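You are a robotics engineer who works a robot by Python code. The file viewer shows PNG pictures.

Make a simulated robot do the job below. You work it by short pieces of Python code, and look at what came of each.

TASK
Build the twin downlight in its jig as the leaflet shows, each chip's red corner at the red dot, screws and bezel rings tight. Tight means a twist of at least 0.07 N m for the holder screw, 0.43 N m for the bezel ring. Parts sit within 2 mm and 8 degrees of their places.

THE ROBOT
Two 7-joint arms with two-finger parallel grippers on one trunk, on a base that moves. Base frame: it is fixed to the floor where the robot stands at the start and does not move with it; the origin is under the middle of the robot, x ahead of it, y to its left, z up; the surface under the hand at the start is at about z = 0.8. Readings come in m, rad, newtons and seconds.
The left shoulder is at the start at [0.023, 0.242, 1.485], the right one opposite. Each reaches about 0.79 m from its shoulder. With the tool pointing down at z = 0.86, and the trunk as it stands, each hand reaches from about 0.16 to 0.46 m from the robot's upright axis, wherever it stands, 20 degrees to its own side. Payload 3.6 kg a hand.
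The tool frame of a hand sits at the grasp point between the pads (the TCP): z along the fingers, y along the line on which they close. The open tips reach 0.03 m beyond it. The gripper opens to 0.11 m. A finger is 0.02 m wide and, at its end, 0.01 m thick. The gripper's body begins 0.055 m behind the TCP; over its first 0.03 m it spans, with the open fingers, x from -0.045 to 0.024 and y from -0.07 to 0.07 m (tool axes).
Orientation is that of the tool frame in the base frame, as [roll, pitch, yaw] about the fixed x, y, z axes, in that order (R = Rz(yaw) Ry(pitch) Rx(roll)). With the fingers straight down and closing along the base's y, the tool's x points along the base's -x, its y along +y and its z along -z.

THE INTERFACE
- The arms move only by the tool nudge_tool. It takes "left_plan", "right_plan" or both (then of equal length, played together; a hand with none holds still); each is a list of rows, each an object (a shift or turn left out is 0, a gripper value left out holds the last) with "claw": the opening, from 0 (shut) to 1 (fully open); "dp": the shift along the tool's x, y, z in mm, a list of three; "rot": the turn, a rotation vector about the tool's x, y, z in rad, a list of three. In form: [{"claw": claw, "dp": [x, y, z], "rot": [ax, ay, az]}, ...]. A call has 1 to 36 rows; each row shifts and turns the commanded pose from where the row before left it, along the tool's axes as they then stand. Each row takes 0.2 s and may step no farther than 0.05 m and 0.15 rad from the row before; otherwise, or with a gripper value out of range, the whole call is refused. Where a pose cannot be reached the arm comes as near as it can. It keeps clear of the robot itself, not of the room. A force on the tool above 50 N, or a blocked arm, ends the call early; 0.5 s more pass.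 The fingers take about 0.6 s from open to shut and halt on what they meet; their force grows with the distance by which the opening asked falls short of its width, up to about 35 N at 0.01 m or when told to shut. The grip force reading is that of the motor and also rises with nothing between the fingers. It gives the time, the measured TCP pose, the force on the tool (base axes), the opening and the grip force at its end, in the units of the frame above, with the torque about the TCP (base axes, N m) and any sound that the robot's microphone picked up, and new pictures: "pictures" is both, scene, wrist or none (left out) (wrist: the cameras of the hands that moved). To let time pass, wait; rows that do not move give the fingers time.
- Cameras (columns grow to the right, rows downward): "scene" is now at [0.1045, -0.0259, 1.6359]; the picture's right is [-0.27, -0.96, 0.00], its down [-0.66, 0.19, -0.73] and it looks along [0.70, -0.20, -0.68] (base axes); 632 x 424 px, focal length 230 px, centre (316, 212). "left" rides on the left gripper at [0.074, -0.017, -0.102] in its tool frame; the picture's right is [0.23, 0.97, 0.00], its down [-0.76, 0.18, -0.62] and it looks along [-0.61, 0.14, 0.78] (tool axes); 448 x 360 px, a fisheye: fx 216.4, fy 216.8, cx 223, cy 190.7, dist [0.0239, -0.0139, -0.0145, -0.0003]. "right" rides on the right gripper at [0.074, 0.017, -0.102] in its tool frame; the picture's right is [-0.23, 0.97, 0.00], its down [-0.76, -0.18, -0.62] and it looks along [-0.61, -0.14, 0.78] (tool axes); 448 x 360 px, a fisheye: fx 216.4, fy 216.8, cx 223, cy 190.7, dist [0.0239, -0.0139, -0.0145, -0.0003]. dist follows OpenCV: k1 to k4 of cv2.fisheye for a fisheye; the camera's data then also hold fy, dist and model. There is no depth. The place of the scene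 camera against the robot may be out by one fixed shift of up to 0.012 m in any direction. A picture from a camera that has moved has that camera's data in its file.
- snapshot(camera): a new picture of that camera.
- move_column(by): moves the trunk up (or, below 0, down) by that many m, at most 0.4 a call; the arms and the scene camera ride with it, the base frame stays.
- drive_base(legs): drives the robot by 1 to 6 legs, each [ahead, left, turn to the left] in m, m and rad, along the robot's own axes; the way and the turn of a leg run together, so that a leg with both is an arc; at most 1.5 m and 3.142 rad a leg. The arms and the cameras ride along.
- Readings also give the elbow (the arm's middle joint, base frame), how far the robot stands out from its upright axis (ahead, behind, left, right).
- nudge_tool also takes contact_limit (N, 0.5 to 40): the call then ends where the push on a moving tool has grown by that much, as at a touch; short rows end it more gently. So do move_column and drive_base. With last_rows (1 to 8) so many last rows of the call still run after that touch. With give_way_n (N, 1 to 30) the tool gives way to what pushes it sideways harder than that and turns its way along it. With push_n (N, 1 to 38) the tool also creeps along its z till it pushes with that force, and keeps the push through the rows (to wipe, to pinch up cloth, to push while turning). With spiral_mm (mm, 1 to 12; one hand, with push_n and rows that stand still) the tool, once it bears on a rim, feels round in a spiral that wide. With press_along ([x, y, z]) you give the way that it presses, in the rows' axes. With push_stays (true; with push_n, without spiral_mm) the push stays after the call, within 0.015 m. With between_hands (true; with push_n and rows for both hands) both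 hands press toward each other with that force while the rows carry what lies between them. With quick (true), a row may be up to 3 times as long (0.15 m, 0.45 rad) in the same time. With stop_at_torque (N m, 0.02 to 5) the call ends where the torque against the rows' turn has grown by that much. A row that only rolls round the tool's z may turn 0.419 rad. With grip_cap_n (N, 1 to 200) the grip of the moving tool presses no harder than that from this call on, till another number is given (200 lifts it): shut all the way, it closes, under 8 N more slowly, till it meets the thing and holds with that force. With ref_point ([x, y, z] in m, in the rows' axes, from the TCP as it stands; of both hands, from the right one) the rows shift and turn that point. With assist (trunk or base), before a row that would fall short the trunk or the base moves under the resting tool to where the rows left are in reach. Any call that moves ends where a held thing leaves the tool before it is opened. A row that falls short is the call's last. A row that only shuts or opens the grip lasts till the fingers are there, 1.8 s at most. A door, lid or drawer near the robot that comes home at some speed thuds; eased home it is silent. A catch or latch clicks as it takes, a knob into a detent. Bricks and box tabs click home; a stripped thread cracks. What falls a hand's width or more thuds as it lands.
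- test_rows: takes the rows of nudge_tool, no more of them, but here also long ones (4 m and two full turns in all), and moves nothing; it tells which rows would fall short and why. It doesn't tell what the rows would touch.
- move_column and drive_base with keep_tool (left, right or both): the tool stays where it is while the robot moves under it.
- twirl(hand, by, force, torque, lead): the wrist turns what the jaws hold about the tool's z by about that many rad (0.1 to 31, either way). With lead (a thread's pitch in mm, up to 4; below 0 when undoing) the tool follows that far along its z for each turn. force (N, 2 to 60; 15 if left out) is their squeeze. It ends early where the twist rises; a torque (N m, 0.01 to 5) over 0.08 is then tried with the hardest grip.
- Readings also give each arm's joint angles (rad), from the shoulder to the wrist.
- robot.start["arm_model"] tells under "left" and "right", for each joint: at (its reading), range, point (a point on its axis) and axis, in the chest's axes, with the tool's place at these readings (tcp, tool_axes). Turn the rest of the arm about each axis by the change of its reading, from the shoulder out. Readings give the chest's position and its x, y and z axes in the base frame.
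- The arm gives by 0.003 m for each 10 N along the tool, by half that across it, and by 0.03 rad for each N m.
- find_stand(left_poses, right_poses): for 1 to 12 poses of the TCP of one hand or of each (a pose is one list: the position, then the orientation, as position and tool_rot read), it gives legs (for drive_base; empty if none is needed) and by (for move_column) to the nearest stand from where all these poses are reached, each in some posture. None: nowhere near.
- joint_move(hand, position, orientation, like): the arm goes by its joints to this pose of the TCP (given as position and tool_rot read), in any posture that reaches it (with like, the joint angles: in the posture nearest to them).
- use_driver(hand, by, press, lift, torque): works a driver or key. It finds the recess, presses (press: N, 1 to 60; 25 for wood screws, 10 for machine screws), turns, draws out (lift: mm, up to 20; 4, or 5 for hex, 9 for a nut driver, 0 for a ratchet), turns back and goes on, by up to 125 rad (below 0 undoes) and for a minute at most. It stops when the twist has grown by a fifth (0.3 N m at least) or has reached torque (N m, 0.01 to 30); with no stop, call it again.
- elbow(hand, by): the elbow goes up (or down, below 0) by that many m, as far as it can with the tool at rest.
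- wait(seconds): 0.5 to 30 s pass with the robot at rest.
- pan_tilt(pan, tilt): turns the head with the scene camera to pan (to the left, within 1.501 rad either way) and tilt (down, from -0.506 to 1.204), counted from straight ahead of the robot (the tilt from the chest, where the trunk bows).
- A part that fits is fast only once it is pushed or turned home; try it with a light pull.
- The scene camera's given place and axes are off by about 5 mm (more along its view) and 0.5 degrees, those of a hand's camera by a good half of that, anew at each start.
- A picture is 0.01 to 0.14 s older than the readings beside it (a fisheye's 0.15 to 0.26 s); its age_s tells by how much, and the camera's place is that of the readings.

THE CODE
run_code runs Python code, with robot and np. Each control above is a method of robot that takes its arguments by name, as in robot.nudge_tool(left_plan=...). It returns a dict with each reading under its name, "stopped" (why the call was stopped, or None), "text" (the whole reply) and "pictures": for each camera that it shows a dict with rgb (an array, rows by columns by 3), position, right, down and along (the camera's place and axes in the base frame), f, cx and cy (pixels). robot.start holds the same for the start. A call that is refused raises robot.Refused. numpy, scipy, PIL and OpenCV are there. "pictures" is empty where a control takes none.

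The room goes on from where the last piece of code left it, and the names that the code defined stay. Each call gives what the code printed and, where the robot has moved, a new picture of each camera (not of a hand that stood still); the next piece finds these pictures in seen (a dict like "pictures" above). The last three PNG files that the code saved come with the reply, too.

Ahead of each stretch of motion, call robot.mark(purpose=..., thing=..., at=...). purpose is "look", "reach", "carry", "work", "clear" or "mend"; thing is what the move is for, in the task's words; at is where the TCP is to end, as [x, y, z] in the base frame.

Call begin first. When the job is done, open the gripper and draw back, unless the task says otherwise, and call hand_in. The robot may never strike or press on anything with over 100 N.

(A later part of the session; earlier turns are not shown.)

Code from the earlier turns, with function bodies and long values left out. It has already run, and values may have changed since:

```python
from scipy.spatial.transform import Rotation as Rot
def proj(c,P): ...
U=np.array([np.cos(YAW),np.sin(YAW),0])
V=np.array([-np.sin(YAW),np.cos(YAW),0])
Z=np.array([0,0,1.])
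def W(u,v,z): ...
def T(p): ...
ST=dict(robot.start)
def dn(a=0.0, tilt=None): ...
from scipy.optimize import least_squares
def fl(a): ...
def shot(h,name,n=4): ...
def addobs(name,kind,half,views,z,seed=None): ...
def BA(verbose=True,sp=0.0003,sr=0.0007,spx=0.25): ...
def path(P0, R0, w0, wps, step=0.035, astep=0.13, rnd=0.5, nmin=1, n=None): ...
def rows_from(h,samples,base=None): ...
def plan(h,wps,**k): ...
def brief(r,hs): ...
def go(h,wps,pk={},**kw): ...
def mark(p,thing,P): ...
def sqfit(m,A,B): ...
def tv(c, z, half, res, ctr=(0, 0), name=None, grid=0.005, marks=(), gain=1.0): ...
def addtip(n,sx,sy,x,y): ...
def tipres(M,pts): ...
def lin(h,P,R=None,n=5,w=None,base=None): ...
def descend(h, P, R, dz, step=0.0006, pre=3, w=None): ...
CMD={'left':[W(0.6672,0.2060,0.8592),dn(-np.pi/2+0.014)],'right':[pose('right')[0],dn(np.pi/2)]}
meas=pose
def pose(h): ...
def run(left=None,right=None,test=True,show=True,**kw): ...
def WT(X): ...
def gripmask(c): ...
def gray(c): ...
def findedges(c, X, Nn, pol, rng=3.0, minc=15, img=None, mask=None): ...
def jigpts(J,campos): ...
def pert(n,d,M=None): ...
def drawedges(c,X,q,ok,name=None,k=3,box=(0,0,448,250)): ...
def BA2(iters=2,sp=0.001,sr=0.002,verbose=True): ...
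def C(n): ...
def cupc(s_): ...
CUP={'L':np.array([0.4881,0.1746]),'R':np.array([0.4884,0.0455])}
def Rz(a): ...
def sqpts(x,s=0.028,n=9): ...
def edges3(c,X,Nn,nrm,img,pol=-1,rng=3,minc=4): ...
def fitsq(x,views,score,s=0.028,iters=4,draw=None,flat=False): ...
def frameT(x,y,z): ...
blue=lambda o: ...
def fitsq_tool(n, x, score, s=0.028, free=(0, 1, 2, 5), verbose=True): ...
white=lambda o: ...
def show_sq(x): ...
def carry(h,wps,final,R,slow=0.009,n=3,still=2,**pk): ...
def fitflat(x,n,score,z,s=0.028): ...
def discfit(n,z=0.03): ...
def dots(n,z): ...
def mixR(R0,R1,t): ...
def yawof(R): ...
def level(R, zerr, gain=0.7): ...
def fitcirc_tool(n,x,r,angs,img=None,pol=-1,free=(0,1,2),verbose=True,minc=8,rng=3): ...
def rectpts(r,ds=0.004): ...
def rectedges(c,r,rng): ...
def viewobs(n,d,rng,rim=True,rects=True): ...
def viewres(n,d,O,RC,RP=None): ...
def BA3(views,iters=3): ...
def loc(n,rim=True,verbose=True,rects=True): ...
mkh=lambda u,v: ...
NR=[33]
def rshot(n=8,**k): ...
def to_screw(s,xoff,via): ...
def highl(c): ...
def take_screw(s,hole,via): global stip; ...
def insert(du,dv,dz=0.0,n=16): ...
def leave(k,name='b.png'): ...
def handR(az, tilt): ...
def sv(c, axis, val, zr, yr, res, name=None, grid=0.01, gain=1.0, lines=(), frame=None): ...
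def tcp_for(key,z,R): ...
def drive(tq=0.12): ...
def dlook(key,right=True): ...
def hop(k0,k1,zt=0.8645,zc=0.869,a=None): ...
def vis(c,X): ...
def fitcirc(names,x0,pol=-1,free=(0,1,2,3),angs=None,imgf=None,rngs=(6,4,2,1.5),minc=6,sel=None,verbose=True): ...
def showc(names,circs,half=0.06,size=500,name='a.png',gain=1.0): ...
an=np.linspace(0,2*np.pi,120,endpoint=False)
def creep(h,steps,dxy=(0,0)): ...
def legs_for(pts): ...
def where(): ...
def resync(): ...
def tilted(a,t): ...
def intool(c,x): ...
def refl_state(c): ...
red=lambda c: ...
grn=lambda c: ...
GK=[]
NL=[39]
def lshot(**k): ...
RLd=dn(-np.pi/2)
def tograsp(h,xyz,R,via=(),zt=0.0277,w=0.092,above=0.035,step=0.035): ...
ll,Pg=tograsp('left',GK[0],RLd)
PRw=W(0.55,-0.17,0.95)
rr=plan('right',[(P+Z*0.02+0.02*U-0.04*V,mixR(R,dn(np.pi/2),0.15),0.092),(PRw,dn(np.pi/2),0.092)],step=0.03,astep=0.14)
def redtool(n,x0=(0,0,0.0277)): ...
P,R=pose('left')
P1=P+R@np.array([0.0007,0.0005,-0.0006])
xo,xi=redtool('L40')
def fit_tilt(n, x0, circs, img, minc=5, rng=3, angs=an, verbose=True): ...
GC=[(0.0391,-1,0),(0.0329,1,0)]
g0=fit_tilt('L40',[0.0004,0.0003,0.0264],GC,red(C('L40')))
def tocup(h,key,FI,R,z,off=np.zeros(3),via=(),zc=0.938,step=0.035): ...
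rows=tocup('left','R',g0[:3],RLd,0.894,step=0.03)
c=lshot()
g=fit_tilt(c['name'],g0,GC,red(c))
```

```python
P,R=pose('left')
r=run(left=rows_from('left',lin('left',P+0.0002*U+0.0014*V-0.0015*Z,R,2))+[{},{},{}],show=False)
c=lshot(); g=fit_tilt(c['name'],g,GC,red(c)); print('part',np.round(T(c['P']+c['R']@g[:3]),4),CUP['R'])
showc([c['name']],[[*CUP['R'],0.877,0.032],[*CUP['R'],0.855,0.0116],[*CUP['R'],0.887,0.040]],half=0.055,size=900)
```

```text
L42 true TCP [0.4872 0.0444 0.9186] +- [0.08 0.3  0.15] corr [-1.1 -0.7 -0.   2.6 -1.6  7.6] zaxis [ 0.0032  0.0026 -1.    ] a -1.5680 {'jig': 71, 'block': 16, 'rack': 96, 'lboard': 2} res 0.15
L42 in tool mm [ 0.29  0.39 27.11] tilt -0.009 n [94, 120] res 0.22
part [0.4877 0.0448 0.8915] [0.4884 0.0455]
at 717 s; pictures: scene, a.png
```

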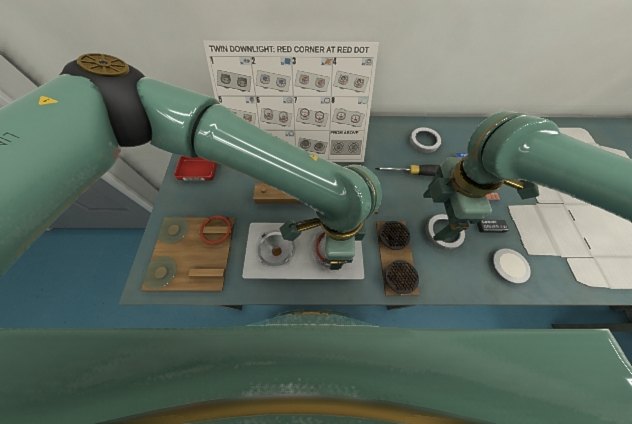

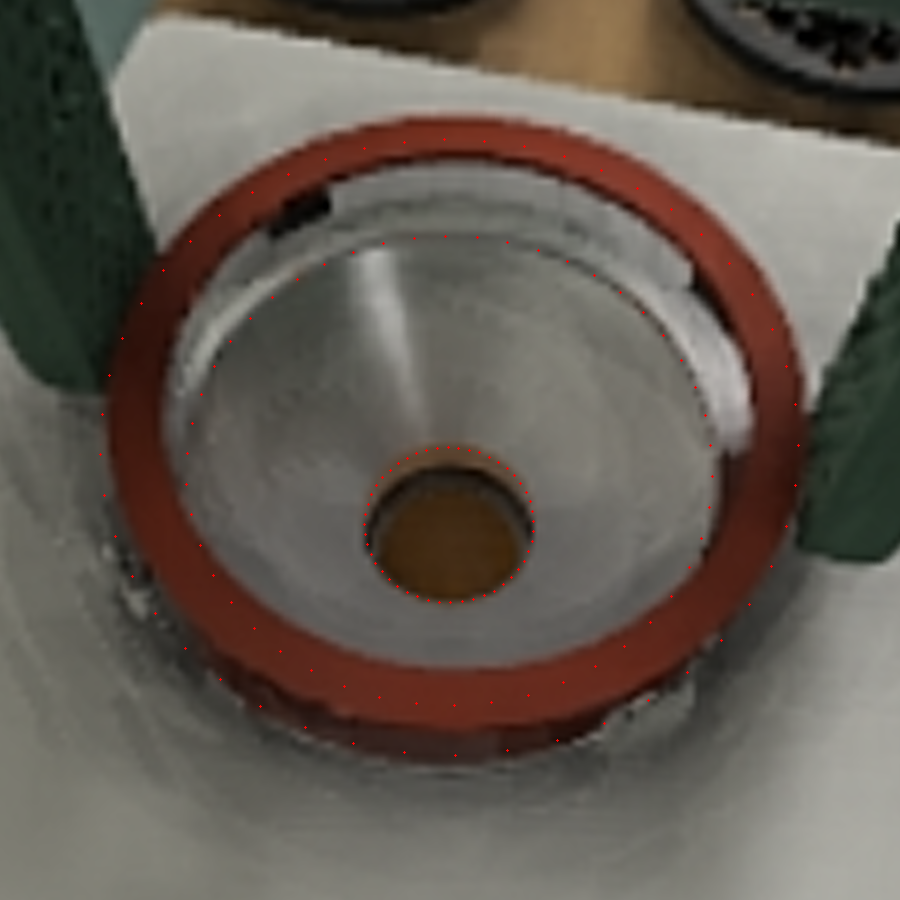

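```python
rows=creep('left',[0.0002,0.0005]+[0.0009]*6+[0.0011]*3+[0.0005]*3,(0.0005,0.0006))+[{}]
r=run(left=rows,contact_limit=2.5)
c=lshot(); g=fit_tilt(c['name'],g,GC,red(c)); print('part',np.round(T(c['P']+c['R']@g[:3]),4),CUP['R'])
showc([c['name']],[[*CUP['R'],0.878,0.039],[*CUP['R'],0.887,0.040]],half=0.055,size=900)
```

```text
t 720.2 stopped: stopped in row 12 (left hand): the force on the tool changed by as much as was asked; the commanded pose now lies on the row's line, as far along as the tool got
  left T [0.4886 0.048  0.9102] a -1.576 zaxis [ 0.002 -0.    -1.   ] F [ 1.  -0.4 -0.2] M [-0.04 -0.01 -0.02] w 0.0775 g 4.2 
     q [1.447, 0.024, -1.927, 1.868, 1.703, -1.546, 0.805] elb [0.56 0.31 1.18]
  >> left joints allow a turn about the tool's z of : [3.84, -2.269]
  >> stopped in row 12 (left hand) : the force on the tool changed by as much as was asked; the commanded pose now lies on the row's line, as far along as the tool got
   cmd [0.4888 0.0472 0.9102] meas-cmd mm [-0.1  0.9  0. ]
L43 true TCP [0.4881 0.0459 0.9104] +- [0.12 0.45 0.15] corr [-0.5 -2.1  0.2  1.3 -1.5  5.7] zaxis [ 0.0031  0.0013 -1.    ] a -1.5699 {'jig': 44, 'block': 14, 'rack': 94, 'lboard': 0} res 0.14
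L43 in tool mm [ 0.2   0.39 26.51] tilt 0.102 n [93, 117] res 0.29
part [0.4886 0.0461 0.8839] [0.4884 0.0455]
at 720 s; pictures: scene, left, a.png
```

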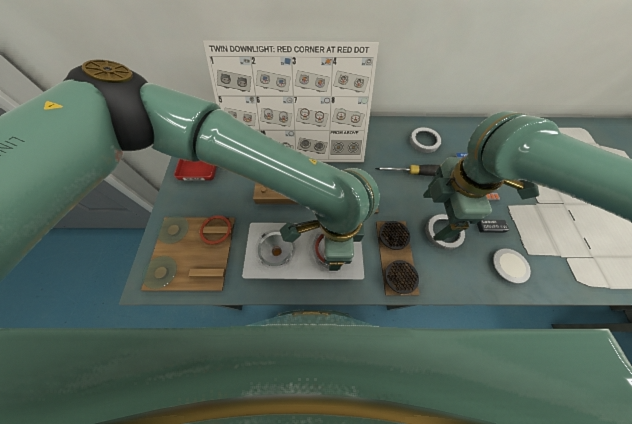

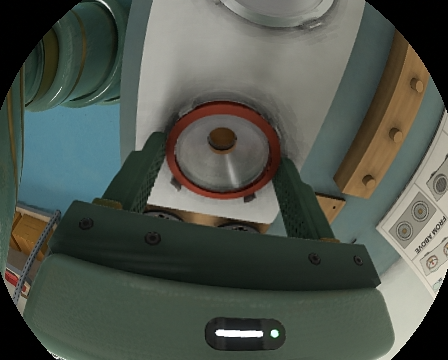

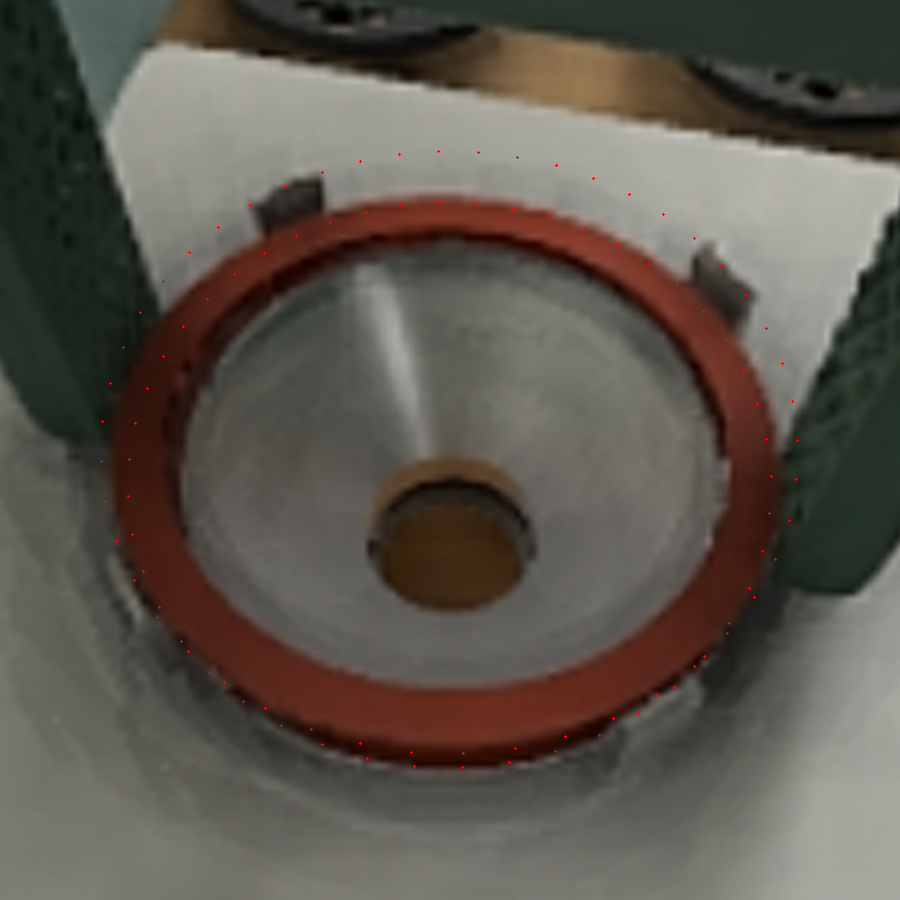

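```python
rows=creep('left',[-0.0002,0.0,0.0],(-0.0001,-0.0006))+[{},{}]
r=run(left=rows)
c=lshot(); g=fit_tilt(c['name'],g,GC,red(c)); print('part',np.round(T(c['P']+c['R']@g[:3]),4),CUP['R'])
showc([c['name']],[[*CUP['R'],0.878,0.039],[*CUP['R'],0.886,0.040]],half=0.055,size=900,gain=1.4)
cr=rshot(rim=False)
```

```text
t 721.3 stopped: None
  left T [0.489  0.0477 0.9107] a -1.576 zaxis [ 0.002 -0.    -1.   ] F [ 0.1 -0.4 -0.4] M [-0.02  0.02 -0.01] w 0.0775 g 4.1 
     q [1.449, 0.024, -1.925, 1.866, 1.707, -1.546, 0.803] elb [0.56 0.31 1.18]
  >> left_mean force : [0.05, 0.0, 0.13]
  >> right_mean force : [-0.44, 0.01, -0.16]
  >> left joints allow a turn about the tool's z of : [3.84, -2.269]
   cmd [0.4887 0.0466 0.9104] meas-cmd mm [0.3 1.1 0.3]
L44 true TCP [0.4881 0.0456 0.9106] +- [0.12 0.46 0.15] corr [-0.8 -2.  -0.1  1.3 -1.8  5.7] zaxis [ 0.0034  0.0013 -1.    ] a -1.5699 {'jig': 43, 'block': 15, 'rack': 94, 'lboard': 0} res 0.16
L44 in tool mm [ 0.11  0.41 26.72] tilt 0.104 n [93, 116] res 0.35
part [0.4886 0.0458 0.8839] [0.4884 0.0455]
R75 true TCP [ 0.5495 -0.1696  0.95  ] +- [0.42 0.33 0.38] corr [ 0.7  1.3 -0.2 -2.3 -0.7  4.9] zaxis [ 0.0001  0.0007 -1.    ] a 1.5755 {'jig': 0, 'block': 42, 'rack': 0, 'lboard': 72} res 0.20
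at 721 s; pictures: scene, a.png
```

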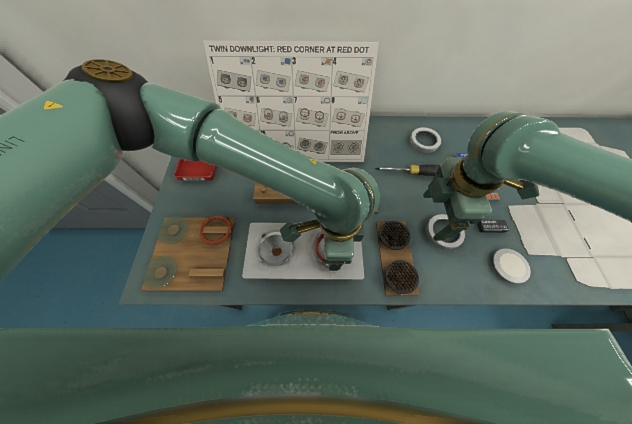

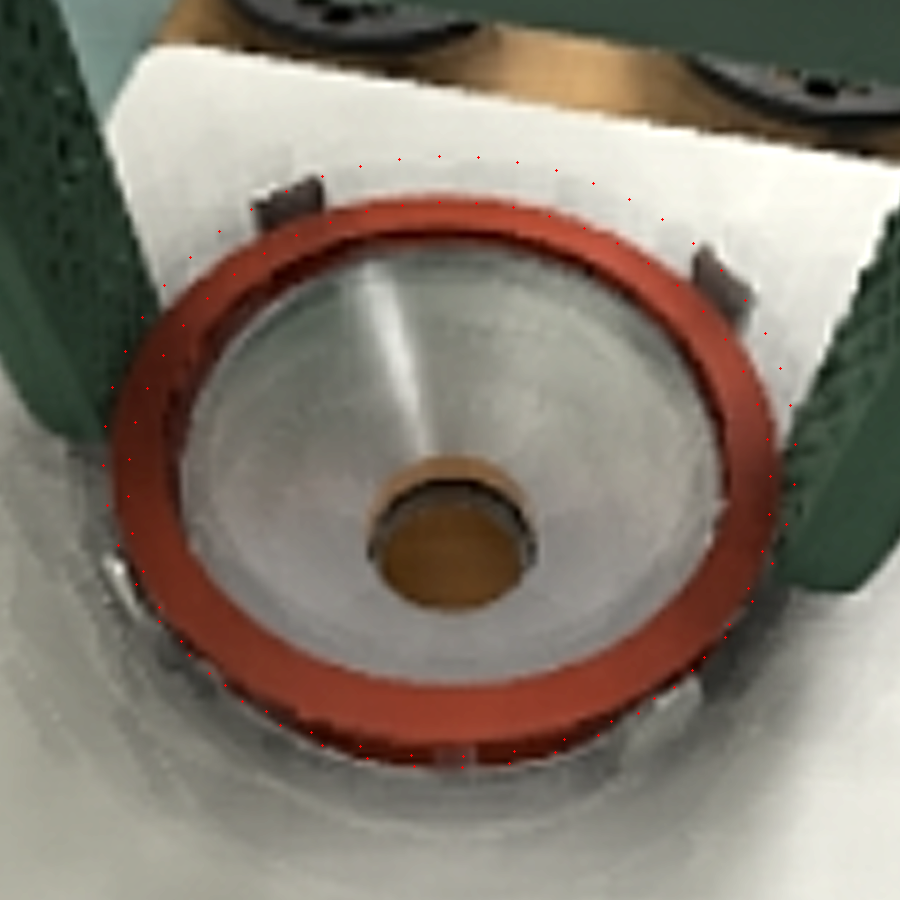

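```python
rows=creep('left',[0.0,0.0]+[0.0005]*7,(-0.0002,-0.0005))+[{}]
r=run(left=rows,contact_limit=2.5)
c=lshot(); g=fit_tilt(c['name'],g,GC,red(c)); print('part',np.round(T(c['P']+c['R']@g[:3]),4),CUP['R'])
showc([c['name']],[[*CUP['R'],0.878,0.039],[*CUP['R'],0.886,0.040]],half=0.055,size=900,gain=1.4)
```

```text
t 724.0 stopped: stopped in row 10 (left hand): the force on the tool changed by as much as was asked; the commanded pose now lies on the row's line, as far along as the tool got
  left T [0.4881 0.0464 0.9088] a -1.576 zaxis [ 0.004 -0.    -1.   ] F [-1.3  0.3  1.8] M [ 0.03 -0.06  0.  ] w 0.0775 g 4.4 
     q [1.442, 0.021, -1.93, 1.859, 1.698, -1.543, 0.803] elb [0.55 0.31 1.18]
  >> left joints allow a turn about the tool's z of : [3.84, -2.269]
  >> stopped in row 10 (left hand) : the force on the tool changed by as much as was asked; the commanded pose now lies on the row's line, as far along as the tool got
   cmd [0.4885 0.0461 0.9088] meas-cmd mm [-0.4  0.3  0. ]
L45 true TCP [0.4878 0.0447 0.9077] +- [0.12 0.46 0.15] corr [-0.3 -1.7 -1.1  1.3 -1.3  5.7] zaxis [ 0.0048  0.0013 -1.    ] a -1.5699 {'jig': 43, 'block': 13, 'rack': 92, 'lboard': 0} res 0.14
L45 in tool mm [ 0.19  0.34 26.64] tilt 0.075 n [94, 119] res 0.27
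part [0.4883 0.0449 0.8811] [0.4884 0.0455]
at 724 s; pictures: scene, a.png
```

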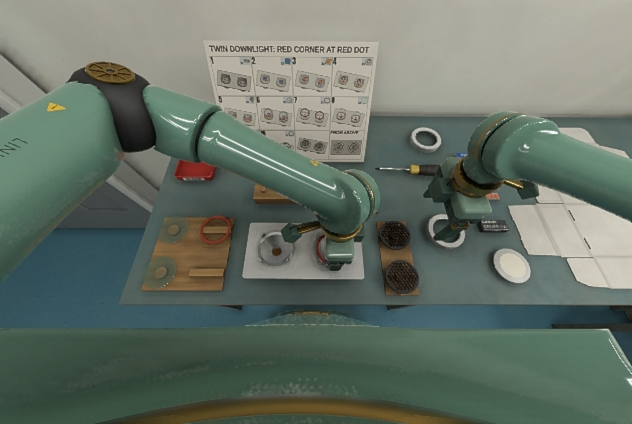

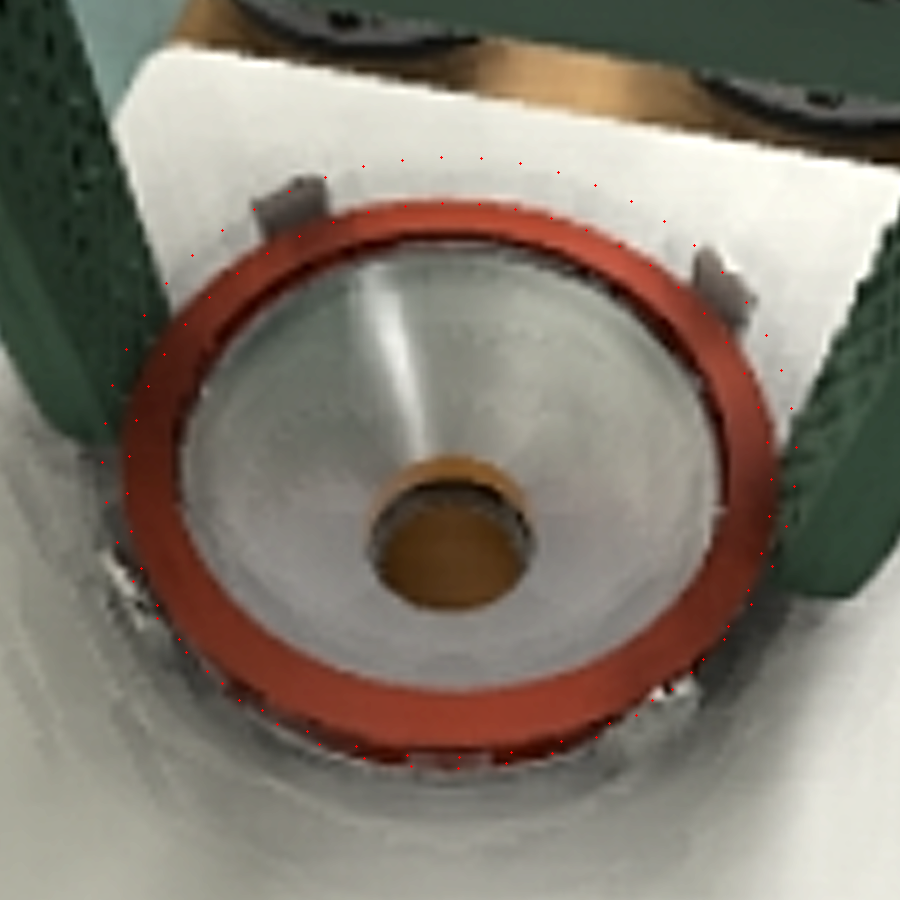

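```python
def release(h,thing,R=None,dz=0.035,w=0.084):
    P,R0=pose(h); mark('clear',thing,P+Z*dz)
    rows=[{'claw':w/0.11,'dp':fl(R0.T@(Z*0.3))},{}]; b=(P+Z*0.0003,R0)
    rows+=rows_from(h,lin(h,P+Z*dz,R,3,0.09,base=b),base=b)+[{},{}]
    return run(**{h:rows})
r=release('left','gasket 1')
c=lshot(); n=c['name']
xo=fitcirc([n],[*CUP['R'],0.878,0.0391],imgf=red,free=(0,1,2),rngs=(3,2,1.5)); xi=fitcirc([n],[*CUP['R'],0.878,0.0329],imgf=red,pol=1,free=(0,1,2),rngs=(3,2,1.5))
gg=fit_tilt(n,intool(c,xi),GC,red(c))
showc([n],[[*CUP['R'],0.878,0.039],[*CUP['R'],0.886,0.040]],half=0.055,size=900,gain=1.3)
```

```text
t 726.1 stopped: None
  left T [0.4893 0.046  0.9431] a -1.576 zaxis [ 0.002 -0.    -1.   ] F [-0.5 -0.4  1.2] M [-0.   -0.02  0.02] w 0.0899 g 0.1 
     q [1.525, 0.028, -1.89, 1.915, 1.791, -1.571, 0.829] elb [0.56 0.32 1.21]
  >> left_mean force : [0.18, 0.31, 0.3]
  >> right_mean force : [-0.12, -0.2, 0.05]
  >> left joints allow a turn about the tool's z of : [3.84, -2.269]
   cmd [0.4885 0.0461 0.9438] meas-cmd mm [ 0.8 -0.1 -0.7]
L46 true TCP [0.4898 0.0445 0.9414] +- [0.1  0.29 0.16] corr [ 0.5 -1.5 -1.7  4.7 -3.6  9.2] zaxis [ 0.0051  0.0048 -1.    ] a -1.5664 {'jig': 79, 'block': 9, 'rack': 103, 'lboard': 24} res 0.18
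['L46'] [0.489  0.0446 0.8775 0.0391] n [120] res 0.11
['L46'] [0.489  0.0447 0.8776 0.0329] n [120] res 0.13
L46 in tool mm [-0.12 -1.17 63.78] tilt -0.002 n [120, 120] res 0.16
at 726 s; pictures: scene, left, a.png
```

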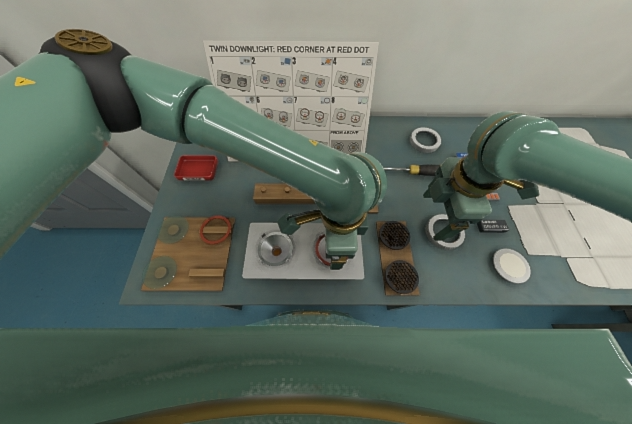

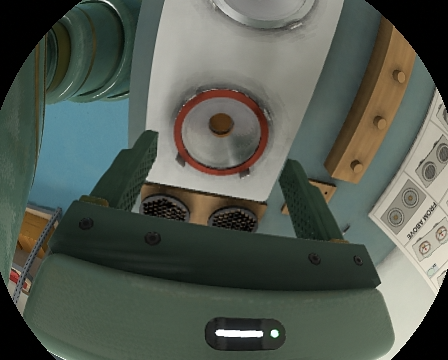

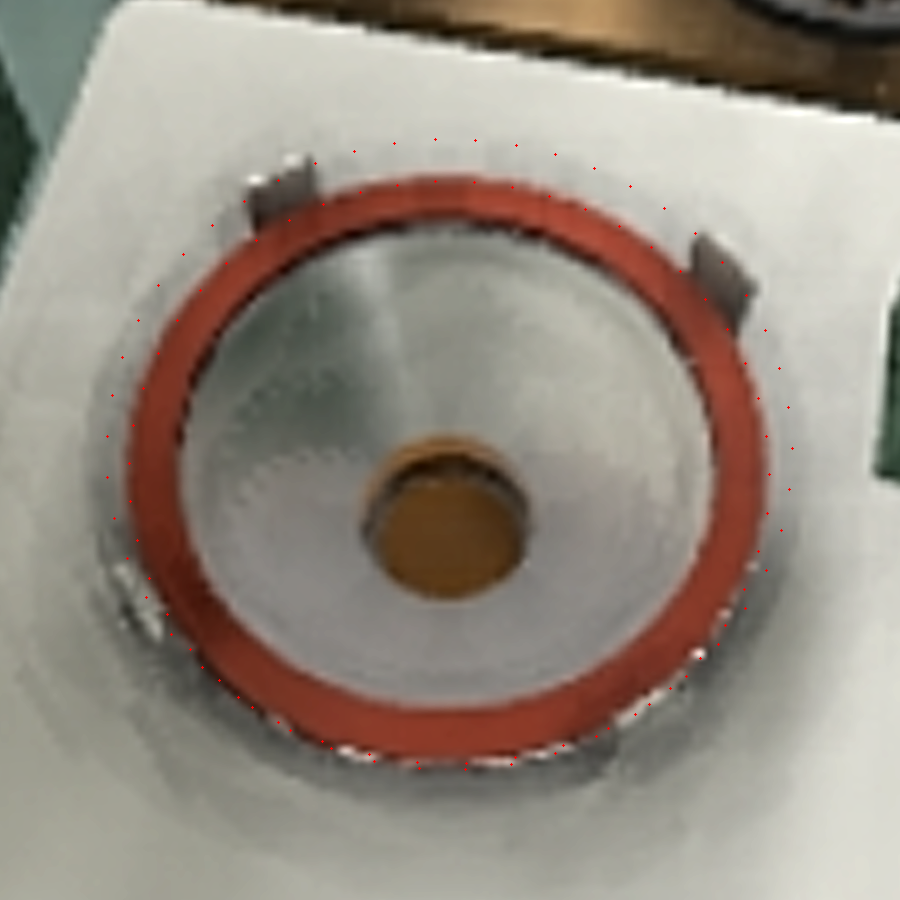

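```python
P,R=pose('left')
ll,Pg=tograsp('left',GK[1],RLd,via=[(W(0.535,0.27,0.935),RLd,0.092)],zt=0.0282)
mark('reach','gasket 2',Pg)
r=run(left=ll)
n='L%d'%NL[0]; NL[0]+=1; shot('left',n,8)
g=fit_tilt(n,[0,0,0.027],GC,red(C(n)),rng=5)
```

```text
t 730.0 stopped: None
  left T [0.5588 0.3451 0.8446] a -1.578 zaxis [ 0.003  0.002 -1.   ] F [-0.1 -0.1 -0.6] M [0.01 0.03 0.  ] w 0.0932 g 0.1 
     q [1.33, 0.925, -1.963, 1.976, 1.428, -1.269, -0.003] elb [0.45 0.57 1.18]
  >> left_mean force : [0.02, -0.11, -0.03]
  >> right_mean force : [-0.1, 0.11, -0.03]
  >> left joints allow a turn about the tool's z of : [2.967, -2.967]
   cmd [0.5571 0.3457 0.8447] meas-cmd mm [ 1.6 -0.6 -0.1]
L47 in tool mm [ 0.58 -0.36 28.22] tilt -0.009 n [120, 120] res 0.15
at 730 s; pictures: scene, left
```

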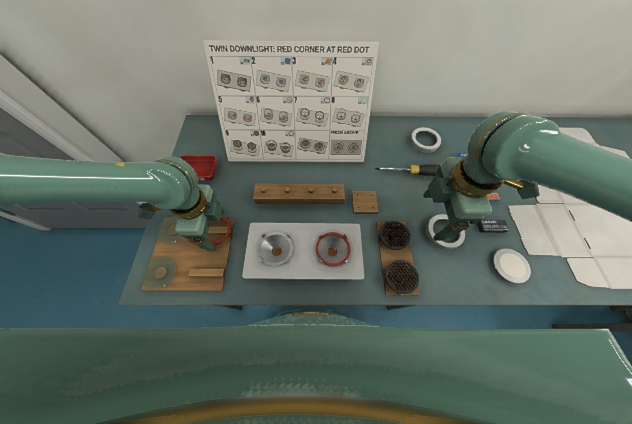

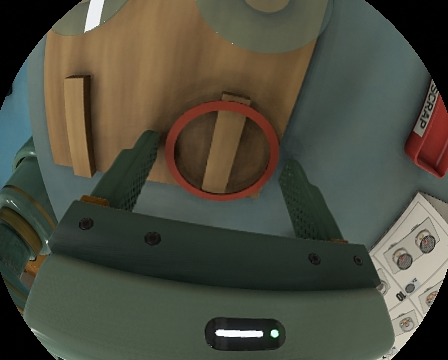

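```python
def closeon(h,d,cap):
    P,R=pose(h); P1=P+R@np.array(d)
    return run(**{h:rows_from(h,lin(h,P1,R,2,0.083))+[{'claw':0.0},{},{},{}]},grip_cap_n=cap)
r=closeon('left',[0.0003,-0.0001,0.0008],6)
n='L%d'%NL[0]; NL[0]+=1; shot('left',n,8)
g=fit_tilt(n,g,GC,red(C(n)))
if 0.076<ST['left_gripper_width']<0.079 and g[2]<0.028 and abs(g[3])<0.03:
    mark('carry','gasket 2',W(*CUP['L'],0.9075))
    r=run(left=tocup('left','L',g[:3],RLd,0.8935,off=0.0005*V,step=0.03))
    c=lshot(); g=fit_tilt(c['name'],g,GC,red(c)); print('part',np.round(T(c['P']+c['R']@g[:3]),4),CUP['L'])
```

```text
t 732.0 stopped: None
  left T [0.5584 0.345  0.8442] a -1.579 zaxis [-0.001  0.004 -1.   ] F [-0.9  0.6  1.2] M [ 0.    0.   -0.01] w 0.0776 g 7.8 
     q [1.328, 0.925, -1.962, 1.972, 1.429, -1.267, -0.009] elb [0.45 0.57 1.18]
  >> left_mean force : [0.08, 0.04, 0.04]
  >> right_mean force : [0.38, 0.28, -0.13]
  >> left joints allow a turn about the tool's z of : [2.967, -2.967]
   cmd [0.557  0.346  0.8439] meas-cmd mm [ 1.3 -1.   0.3]
L48 in tool mm [ 0.53  0.24 27.55] tilt -0.013 n [94, 120] res 0.21
t 735.5 stopped: None
  left T [0.4878 0.1744 0.9206] a -1.576 zaxis [ 0.001  0.001 -1.   ] F [-0.6 -0.4  0.4] M [-0.    0.01  0.04] w 0.0776 g 6.9 
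     q [1.473, 0.456, -1.965, 2.211, 1.595, -1.552, 0.73] elb [0.54 0.45 1.2 ]
  >> left_mean force : [-0.1, -0.15, 0.3]
  >> right_mean force : [-0.14, -0.05, -0.14]
  >> left joints allow a turn about the tool's z of : [3.665, -2.269]
   cmd [0.4879 0.1746 0.9211] meas-cmd mm [-0.  -0.2 -0.5]
L49 true TCP [0.4875 0.1745 0.921 ] +- [0.11 0.1  0.18] corr [-0.3  0.1  0.4 -0.4 -4.3  5.7] zaxis [ 0.0049  0.0006 -1.    ] a -1.5699 {'jig': 56, 'block': 0, 'rack': 94, 'lboard': 0} res 0.13
L49 in tool mm [ 0.61  0.19 27.57] tilt -0.009 n [94, 120] res 0.20
part [0.4878 0.1751 0.8934] [0.4881 0.1746]
at 736 s; pictures: scene, left
```

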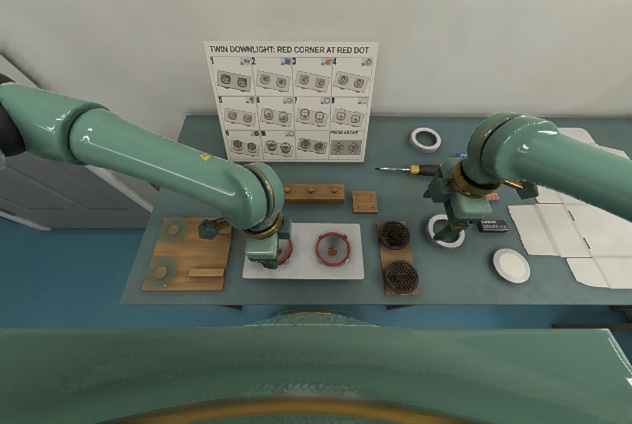

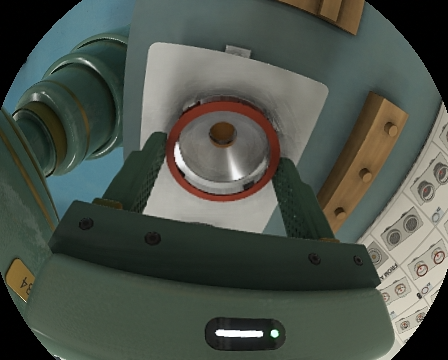

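```python
P,R=pose('left')
r=run(left=rows_from('left',lin('left',P+0.0003*U-0.0006*V-0.0045*Z,R,3))+[{},{}],show=False)
c=lshot(); g=fit_tilt(c['name'],g,GC,red(c)); pp=T(c['P']+c['R']@g[:3]); print('part',np.round(pp,4),CUP['L'])
e=np.array([CUP['L'][0]+0.0001,CUP['L'][1]-0.0001])-pp[:2]
if np.linalg.norm(e)<0.0006:
    dz=T(c['P'])[2]-0.9077
    r=run(left=creep('left',[0.0008]*6+[(dz-0.0058)/3]*3+[0.0005]*4,e*0.7)+[{}],contact_limit=2.5)
    c=lshot(); g=fit_tilt(c['name'],g,GC,red(c)); print('part',np.round(T(c['P']+c['R']@g[:3]),4),CUP['L'])
showc([c['name']],[[*CUP['L'],0.878,0.039],[*CUP['L'],0.886,0.040]],half=0.055,size=900,gain=1.3)
```

```text
L50 true TCP [0.4865 0.1728 0.9154] +- [0.11 0.09 0.17] corr [-1.8 -0.6  1.2  2.3 -2.9  6.6] zaxis [ 0.0055  0.0013 -1.    ] a -1.5700 {'jig': 54, 'block': 0, 'rack': 95, 'lboard': 0} res 0.14
L50 in tool mm [ 0.64  0.21 27.41] tilt -0.011 n [94, 120] res 0.15
part [0.4869 0.1735 0.888 ] [0.4881 0.1746]
at 737 s; pictures: scene, left, a.png
```

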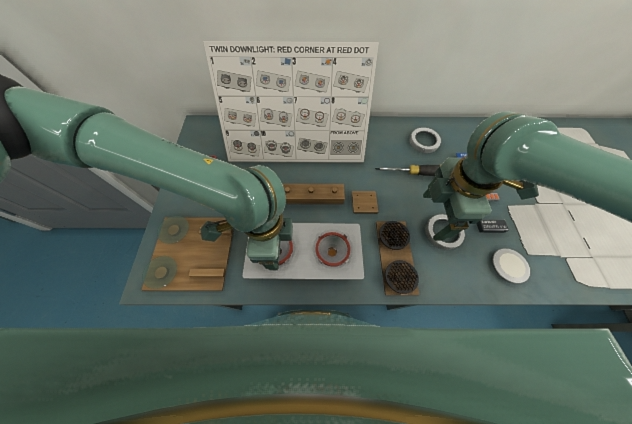

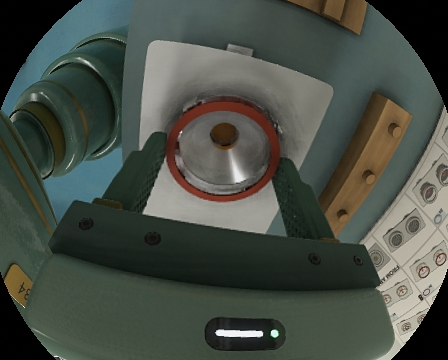

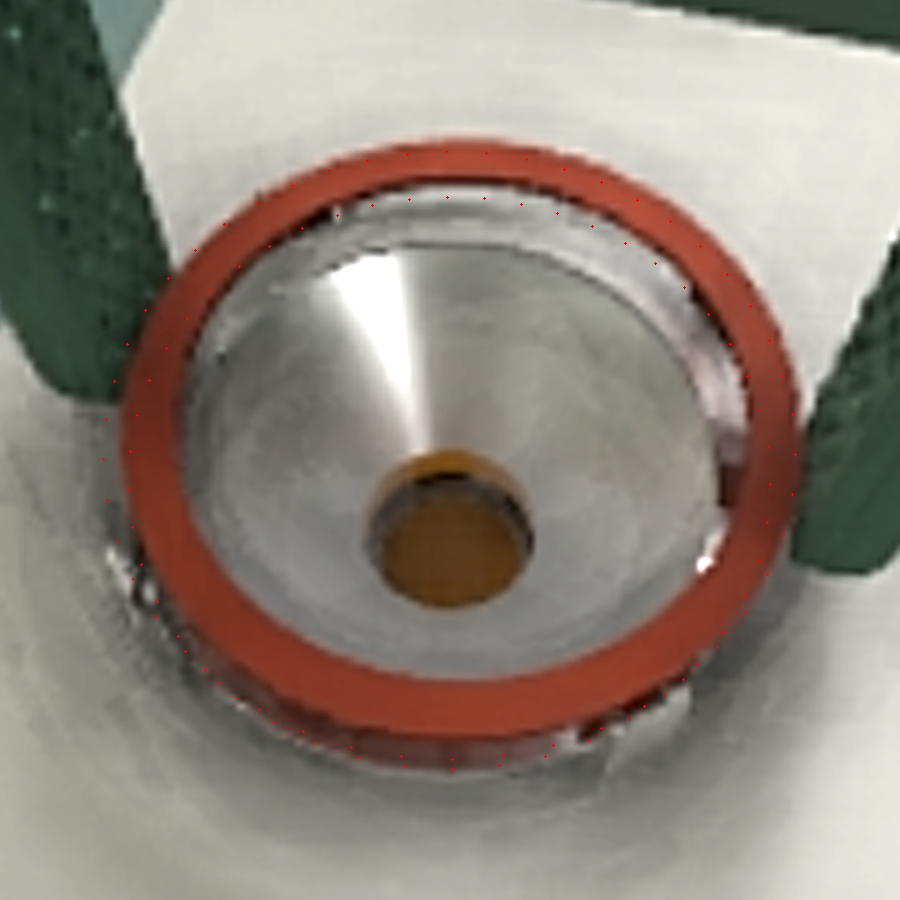

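```python
def part(h,key,g,circs,imgf):
    c=lshot(verbose=False) if h=='left' else rshot(rim=False,verbose=False)
    n=c['name'] if h=='left' else 'R%d'%(NR[0]-1); c['name']=n
    g=fit_tilt(n,g,circs,imgf(c)); pp=T(c['P']+c['R']@g[:3]); e=np.array(CUP[key])-pp[:2]
    print('TCP',np.round(T(c['P']),4),'zax',np.round(T(c['R'][:,2]),4),'part',np.round(pp,4),'to go mm',np.round(e*1e3,2)); return c,g,e
r=run(left=creep('left',[0.0,0.0],(0.0009,0.0007))+[{},{}],show=False)
c,g,e=part('left','L',g,GC,red)
```

```text
L51 in tool mm [ 0.56  0.23 27.59] tilt -0.015 n [94, 120] res 0.16
TCP [0.4878 0.1728 0.9161] zax [ 0.0047  0.0017 -1.    ] part [0.4882 0.1734 0.8885] to go mm [-0.07  1.2 ]
at 738 s; pictures: scene
```

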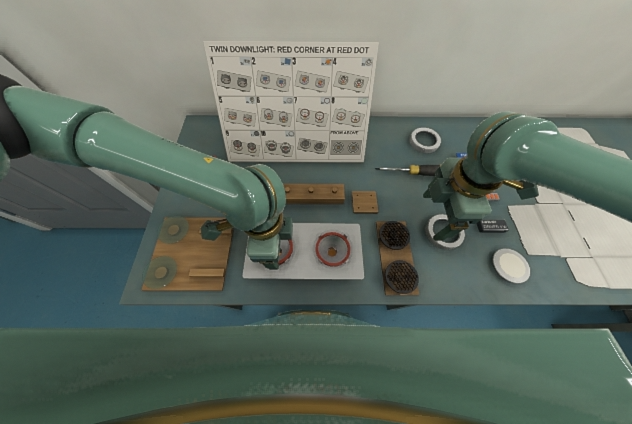

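```python
r=run(left=creep('left',[0.0,0.0003],(0.0,0.0009))+[{},{}],show=False)
c,g,e=part('left','L',g,GC,red)
if np.linalg.norm(e)<0.00055:
    dz=T(c['P'])[2]-0.9077
    r=run(left=creep('left',[0.0007]*5+[(dz-0.0045)/3]*3+[0.0005]*4,e*0.5)+[{}],contact_limit=2.5)
    c,g,e=part('left','L',g,GC,red)
showc([c['name']],[[*CUP['L'],0.878,0.039],[*CUP['L'],0.886,0.040]],half=0.055,size=900,gain=1.3)
```

```text
L52 in tool mm [ 0.59  0.2  27.53] tilt -0.014 n [94, 120] res 0.16
TCP [0.4894 0.1741 0.9156] zax [ 0.0048  0.0008 -1.    ] part [0.4897 0.1747 0.8881] to go mm [-1.63 -0.14]
at 738 s; pictures: scene, a.png
```

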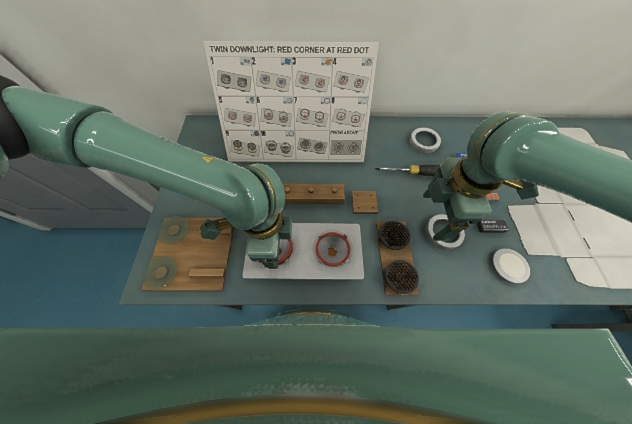

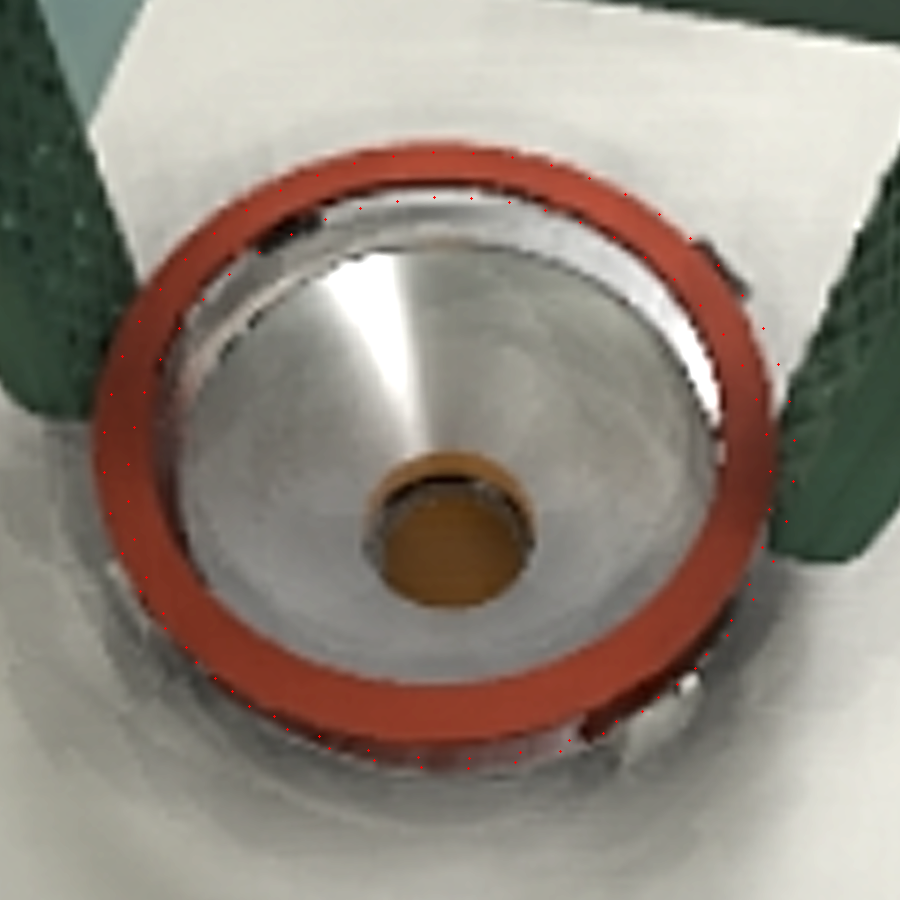

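```python
r=run(left=creep('left',[0.0,0.0002],(-0.001,0.0001))+[{},{}],show=False)
c,g,e=part('left','L',g,GC,red)
def settle(h,key,c,g,e,ztcp,circs,imgf,lim=2.5):
    dz=T(c['P'])[2]-ztcp; n1=min(5,int(dz/0.0007)); rest=dz-0.001-0.0007*n1
    st=[0.0007]*n1+([rest/int(np.ceil(rest/0.0012))]*int(np.ceil(rest/0.0012)) if rest>0 else [])+[0.0005]*4
    r=run(**{h:creep(h,st,e*0.5)+[{}]},contact_limit=lim)
    return part(h,key,g,circs,imgf)
if np.linalg.norm(e)<0.0006: c,g,e=settle('left','L',c,g,e,0.9077,GC,red)
showc([c['name']],[[*CUP['L'],0.878,0.039],[*CUP['L'],0.886,0.040]],half=0.055,size=900,gain=1.3)
```

```text
L53 in tool mm [ 0.6   0.24 27.56] tilt -0.015 n [94, 120] res 0.19
TCP [0.4877 0.1741 0.9152] zax [ 0.0052  0.001  -1.    ] part [0.4881 0.1747 0.8876] to go mm [-0.01 -0.09]
t 741.4 stopped: stopped in row 8 (left hand): the force on the tool changed by as much as was asked; the commanded pose now lies on the row's line, as far along as the tool got
  left T [0.4888 0.1748 0.9106] a -1.576 zaxis [ 0.002 -0.    -1.   ] F [-0.3  0.3  0.3] M [ 0.01  0.03 -0.02] w 0.0776 g 7.4 
     q [1.45, 0.452, -1.976, 2.192, 1.567, -1.541, 0.719] elb [0.53 0.45 1.19]
  >> left joints allow a turn about the tool's z of : [3.665, -2.269]
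  >> stopped in row 8 (left hand) : the force on the tool changed by as much as was asked; the commanded pose now lies on the row's line, as far along as the tool got
   cmd [0.4881 0.1756 0.9106] meas-cmd mm [ 0.8 -0.8 -0. ]
L54 in tool mm [ 0.48  0.28 27.64] tilt 0.122 n [93, 120] res 0.27
TCP [0.4878 0.1748 0.911 ] zax [ 0.0041  0.0015 -1.    ] part [0.4882 0.1754 0.8834] to go mm [-0.14 -0.76]
at 741 s; pictures: scene, left, a.png
```

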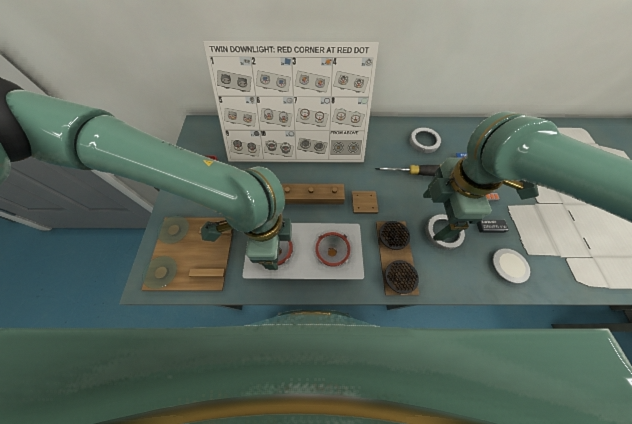

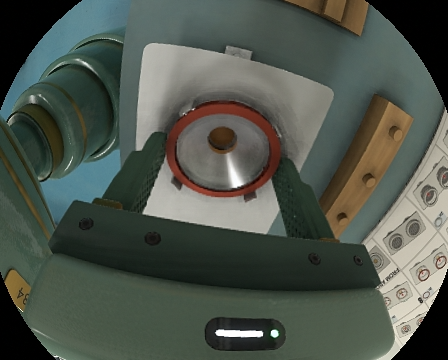

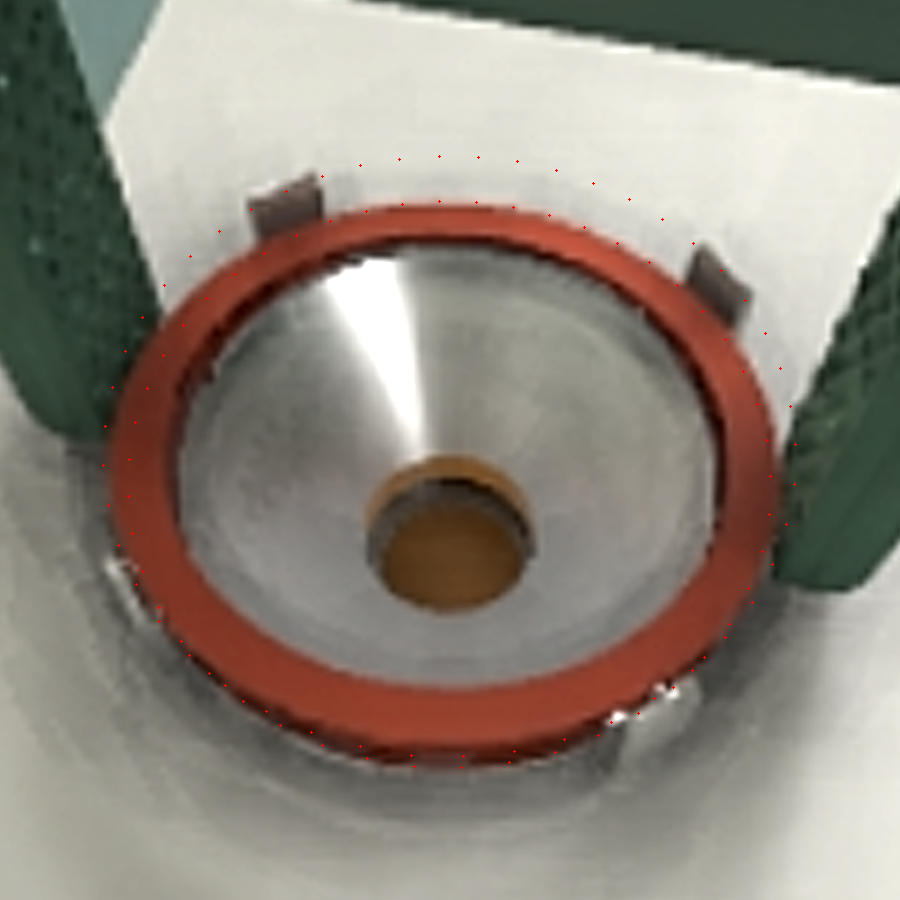

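```python
P,R=pose('left')
sm=[(P+Z*0.0002-V*0.0006,R,None),(P+Z*0.0002-V*0.0011,R,None),(P+Z*0.0002-V*0.0011,R,None)]+[(P-V*0.0011-Z*0.0005*(i+1),R,None) for i in range(8)]
r=run(left=rows_from('left',sm)+[{}],contact_limit=2.5)
c,g,e=part('left','L',g,GC,red)
showc([c['name']],[[*CUP['L'],0.878,0.039],[*CUP['L'],0.886,0.040]],half=0.055,size=900,gain=1.3)
```

```text
t 743.3 stopped: stopped in row 7 (left hand): the force on the tool changed by as much as was asked; the commanded pose now lies on the row's line, as far along as the tool got
  left T [0.4885 0.1749 0.9103] a -1.579 zaxis [ 0.003 -0.001 -1.   ] F [-0.   0.4  0.1] M [-0.04  0.01 -0.02] w 0.0776 g 7.3 
     q [1.449, 0.452, -1.976, 2.19, 1.564, -1.539, 0.719] elb [0.53 0.45 1.19]
  >> left joints allow a turn about the tool's z of : [3.665, -2.269]
  >> stopped in row 7 (left hand) : the force on the tool changed by as much as was asked; the commanded pose now lies on the row's line, as far along as the tool got
   cmd [0.4881 0.1745 0.9103] meas-cmd mm [ 0.4  0.4 -0. ]
L55 in tool mm [ 0.33  0.36 28.03] tilt 0.112 n [93, 120] res 0.40
TCP [0.4875 0.1743 0.9101] zax [ 0.0042  0.0004 -1.    ] part [0.488  0.1747 0.882 ] to go mm [ 0.14 -0.09]
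at 743 s; pictures: scene, a.png
```

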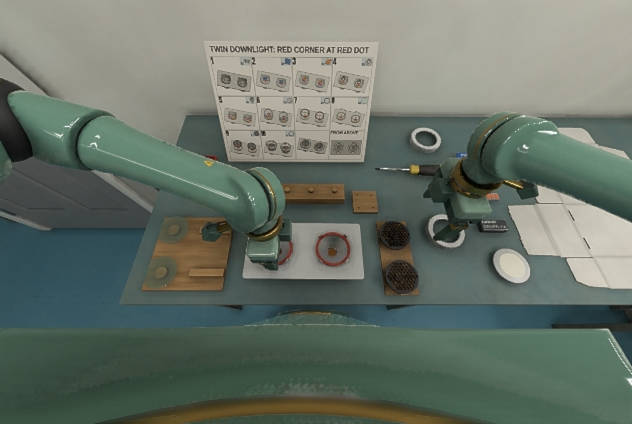

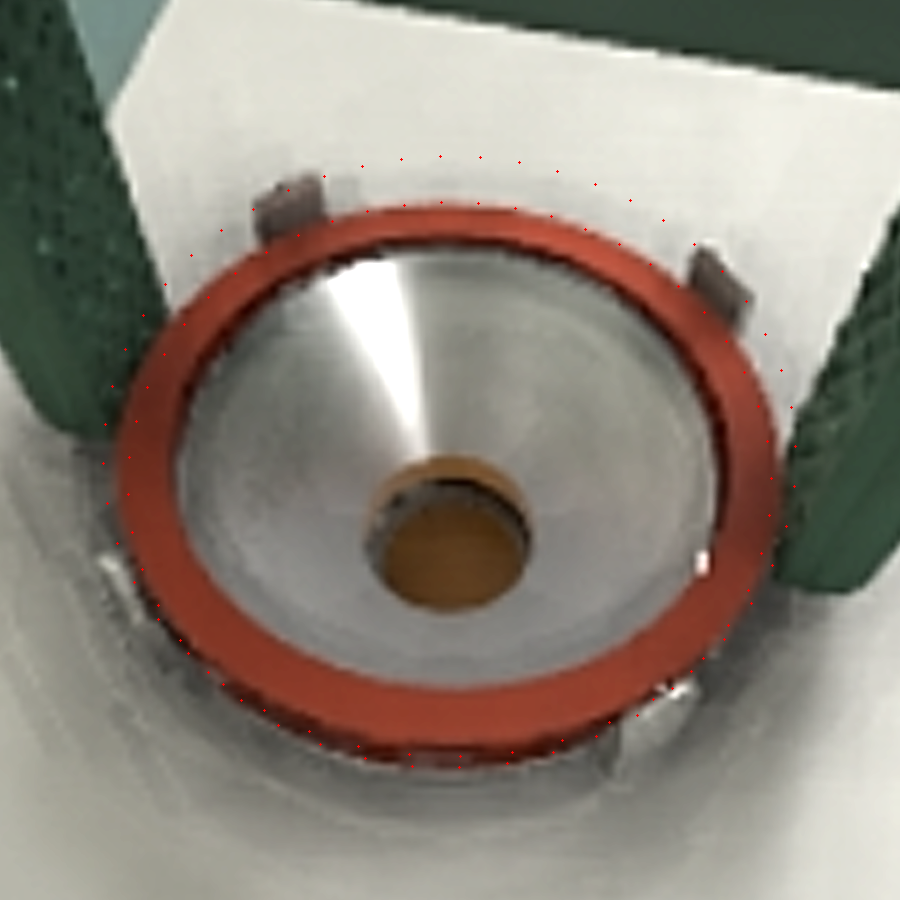

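```python
P,R=pose('left')
sm=[(P-V*0.0005,R,None),(P-V*0.0005,R,None)]+[(P-V*0.0005+U*0.0001-Z*0.0005*(i+1),R,None) for i in range(7)]
r=run(left=rows_from('left',sm)+[{}],contact_limit=3.0)
c,g,e=part('left','L',g,GC,red)
showc([c['name']],[[*CUP['L'],0.878,0.039],[*CUP['L'],0.886,0.040]],half=0.055,size=900,gain=1.3)
```

```text
t 745.4 stopped: None
  left T [0.4892 0.1746 0.9093] a -1.579 zaxis [ 0.003 -0.001 -1.   ] F [-1.1 -0.1  0.1] M [-0.02  0.03 -0.01] w 0.0776 g 7.4 
     q [1.443, 0.449, -1.977, 2.185, 1.559, -1.538, 0.717] elb [0.54 0.45 1.19]
  >> left joints allow a turn about the tool's z of : [3.665, -2.269]
   cmd [0.4882 0.174  0.9068] meas-cmd mm [1.1 0.6 2.5]
L56 in tool mm [ 0.5   0.27 27.64] tilt 0.067 n [93, 120] res 0.24
TCP [0.4878 0.1736 0.9082] zax [ 0.0033  0.0011 -1.    ] part [0.4881 0.1741 0.8805] to go mm [-0.02  0.48]
at 745 s; pictures: scene, a.png
```

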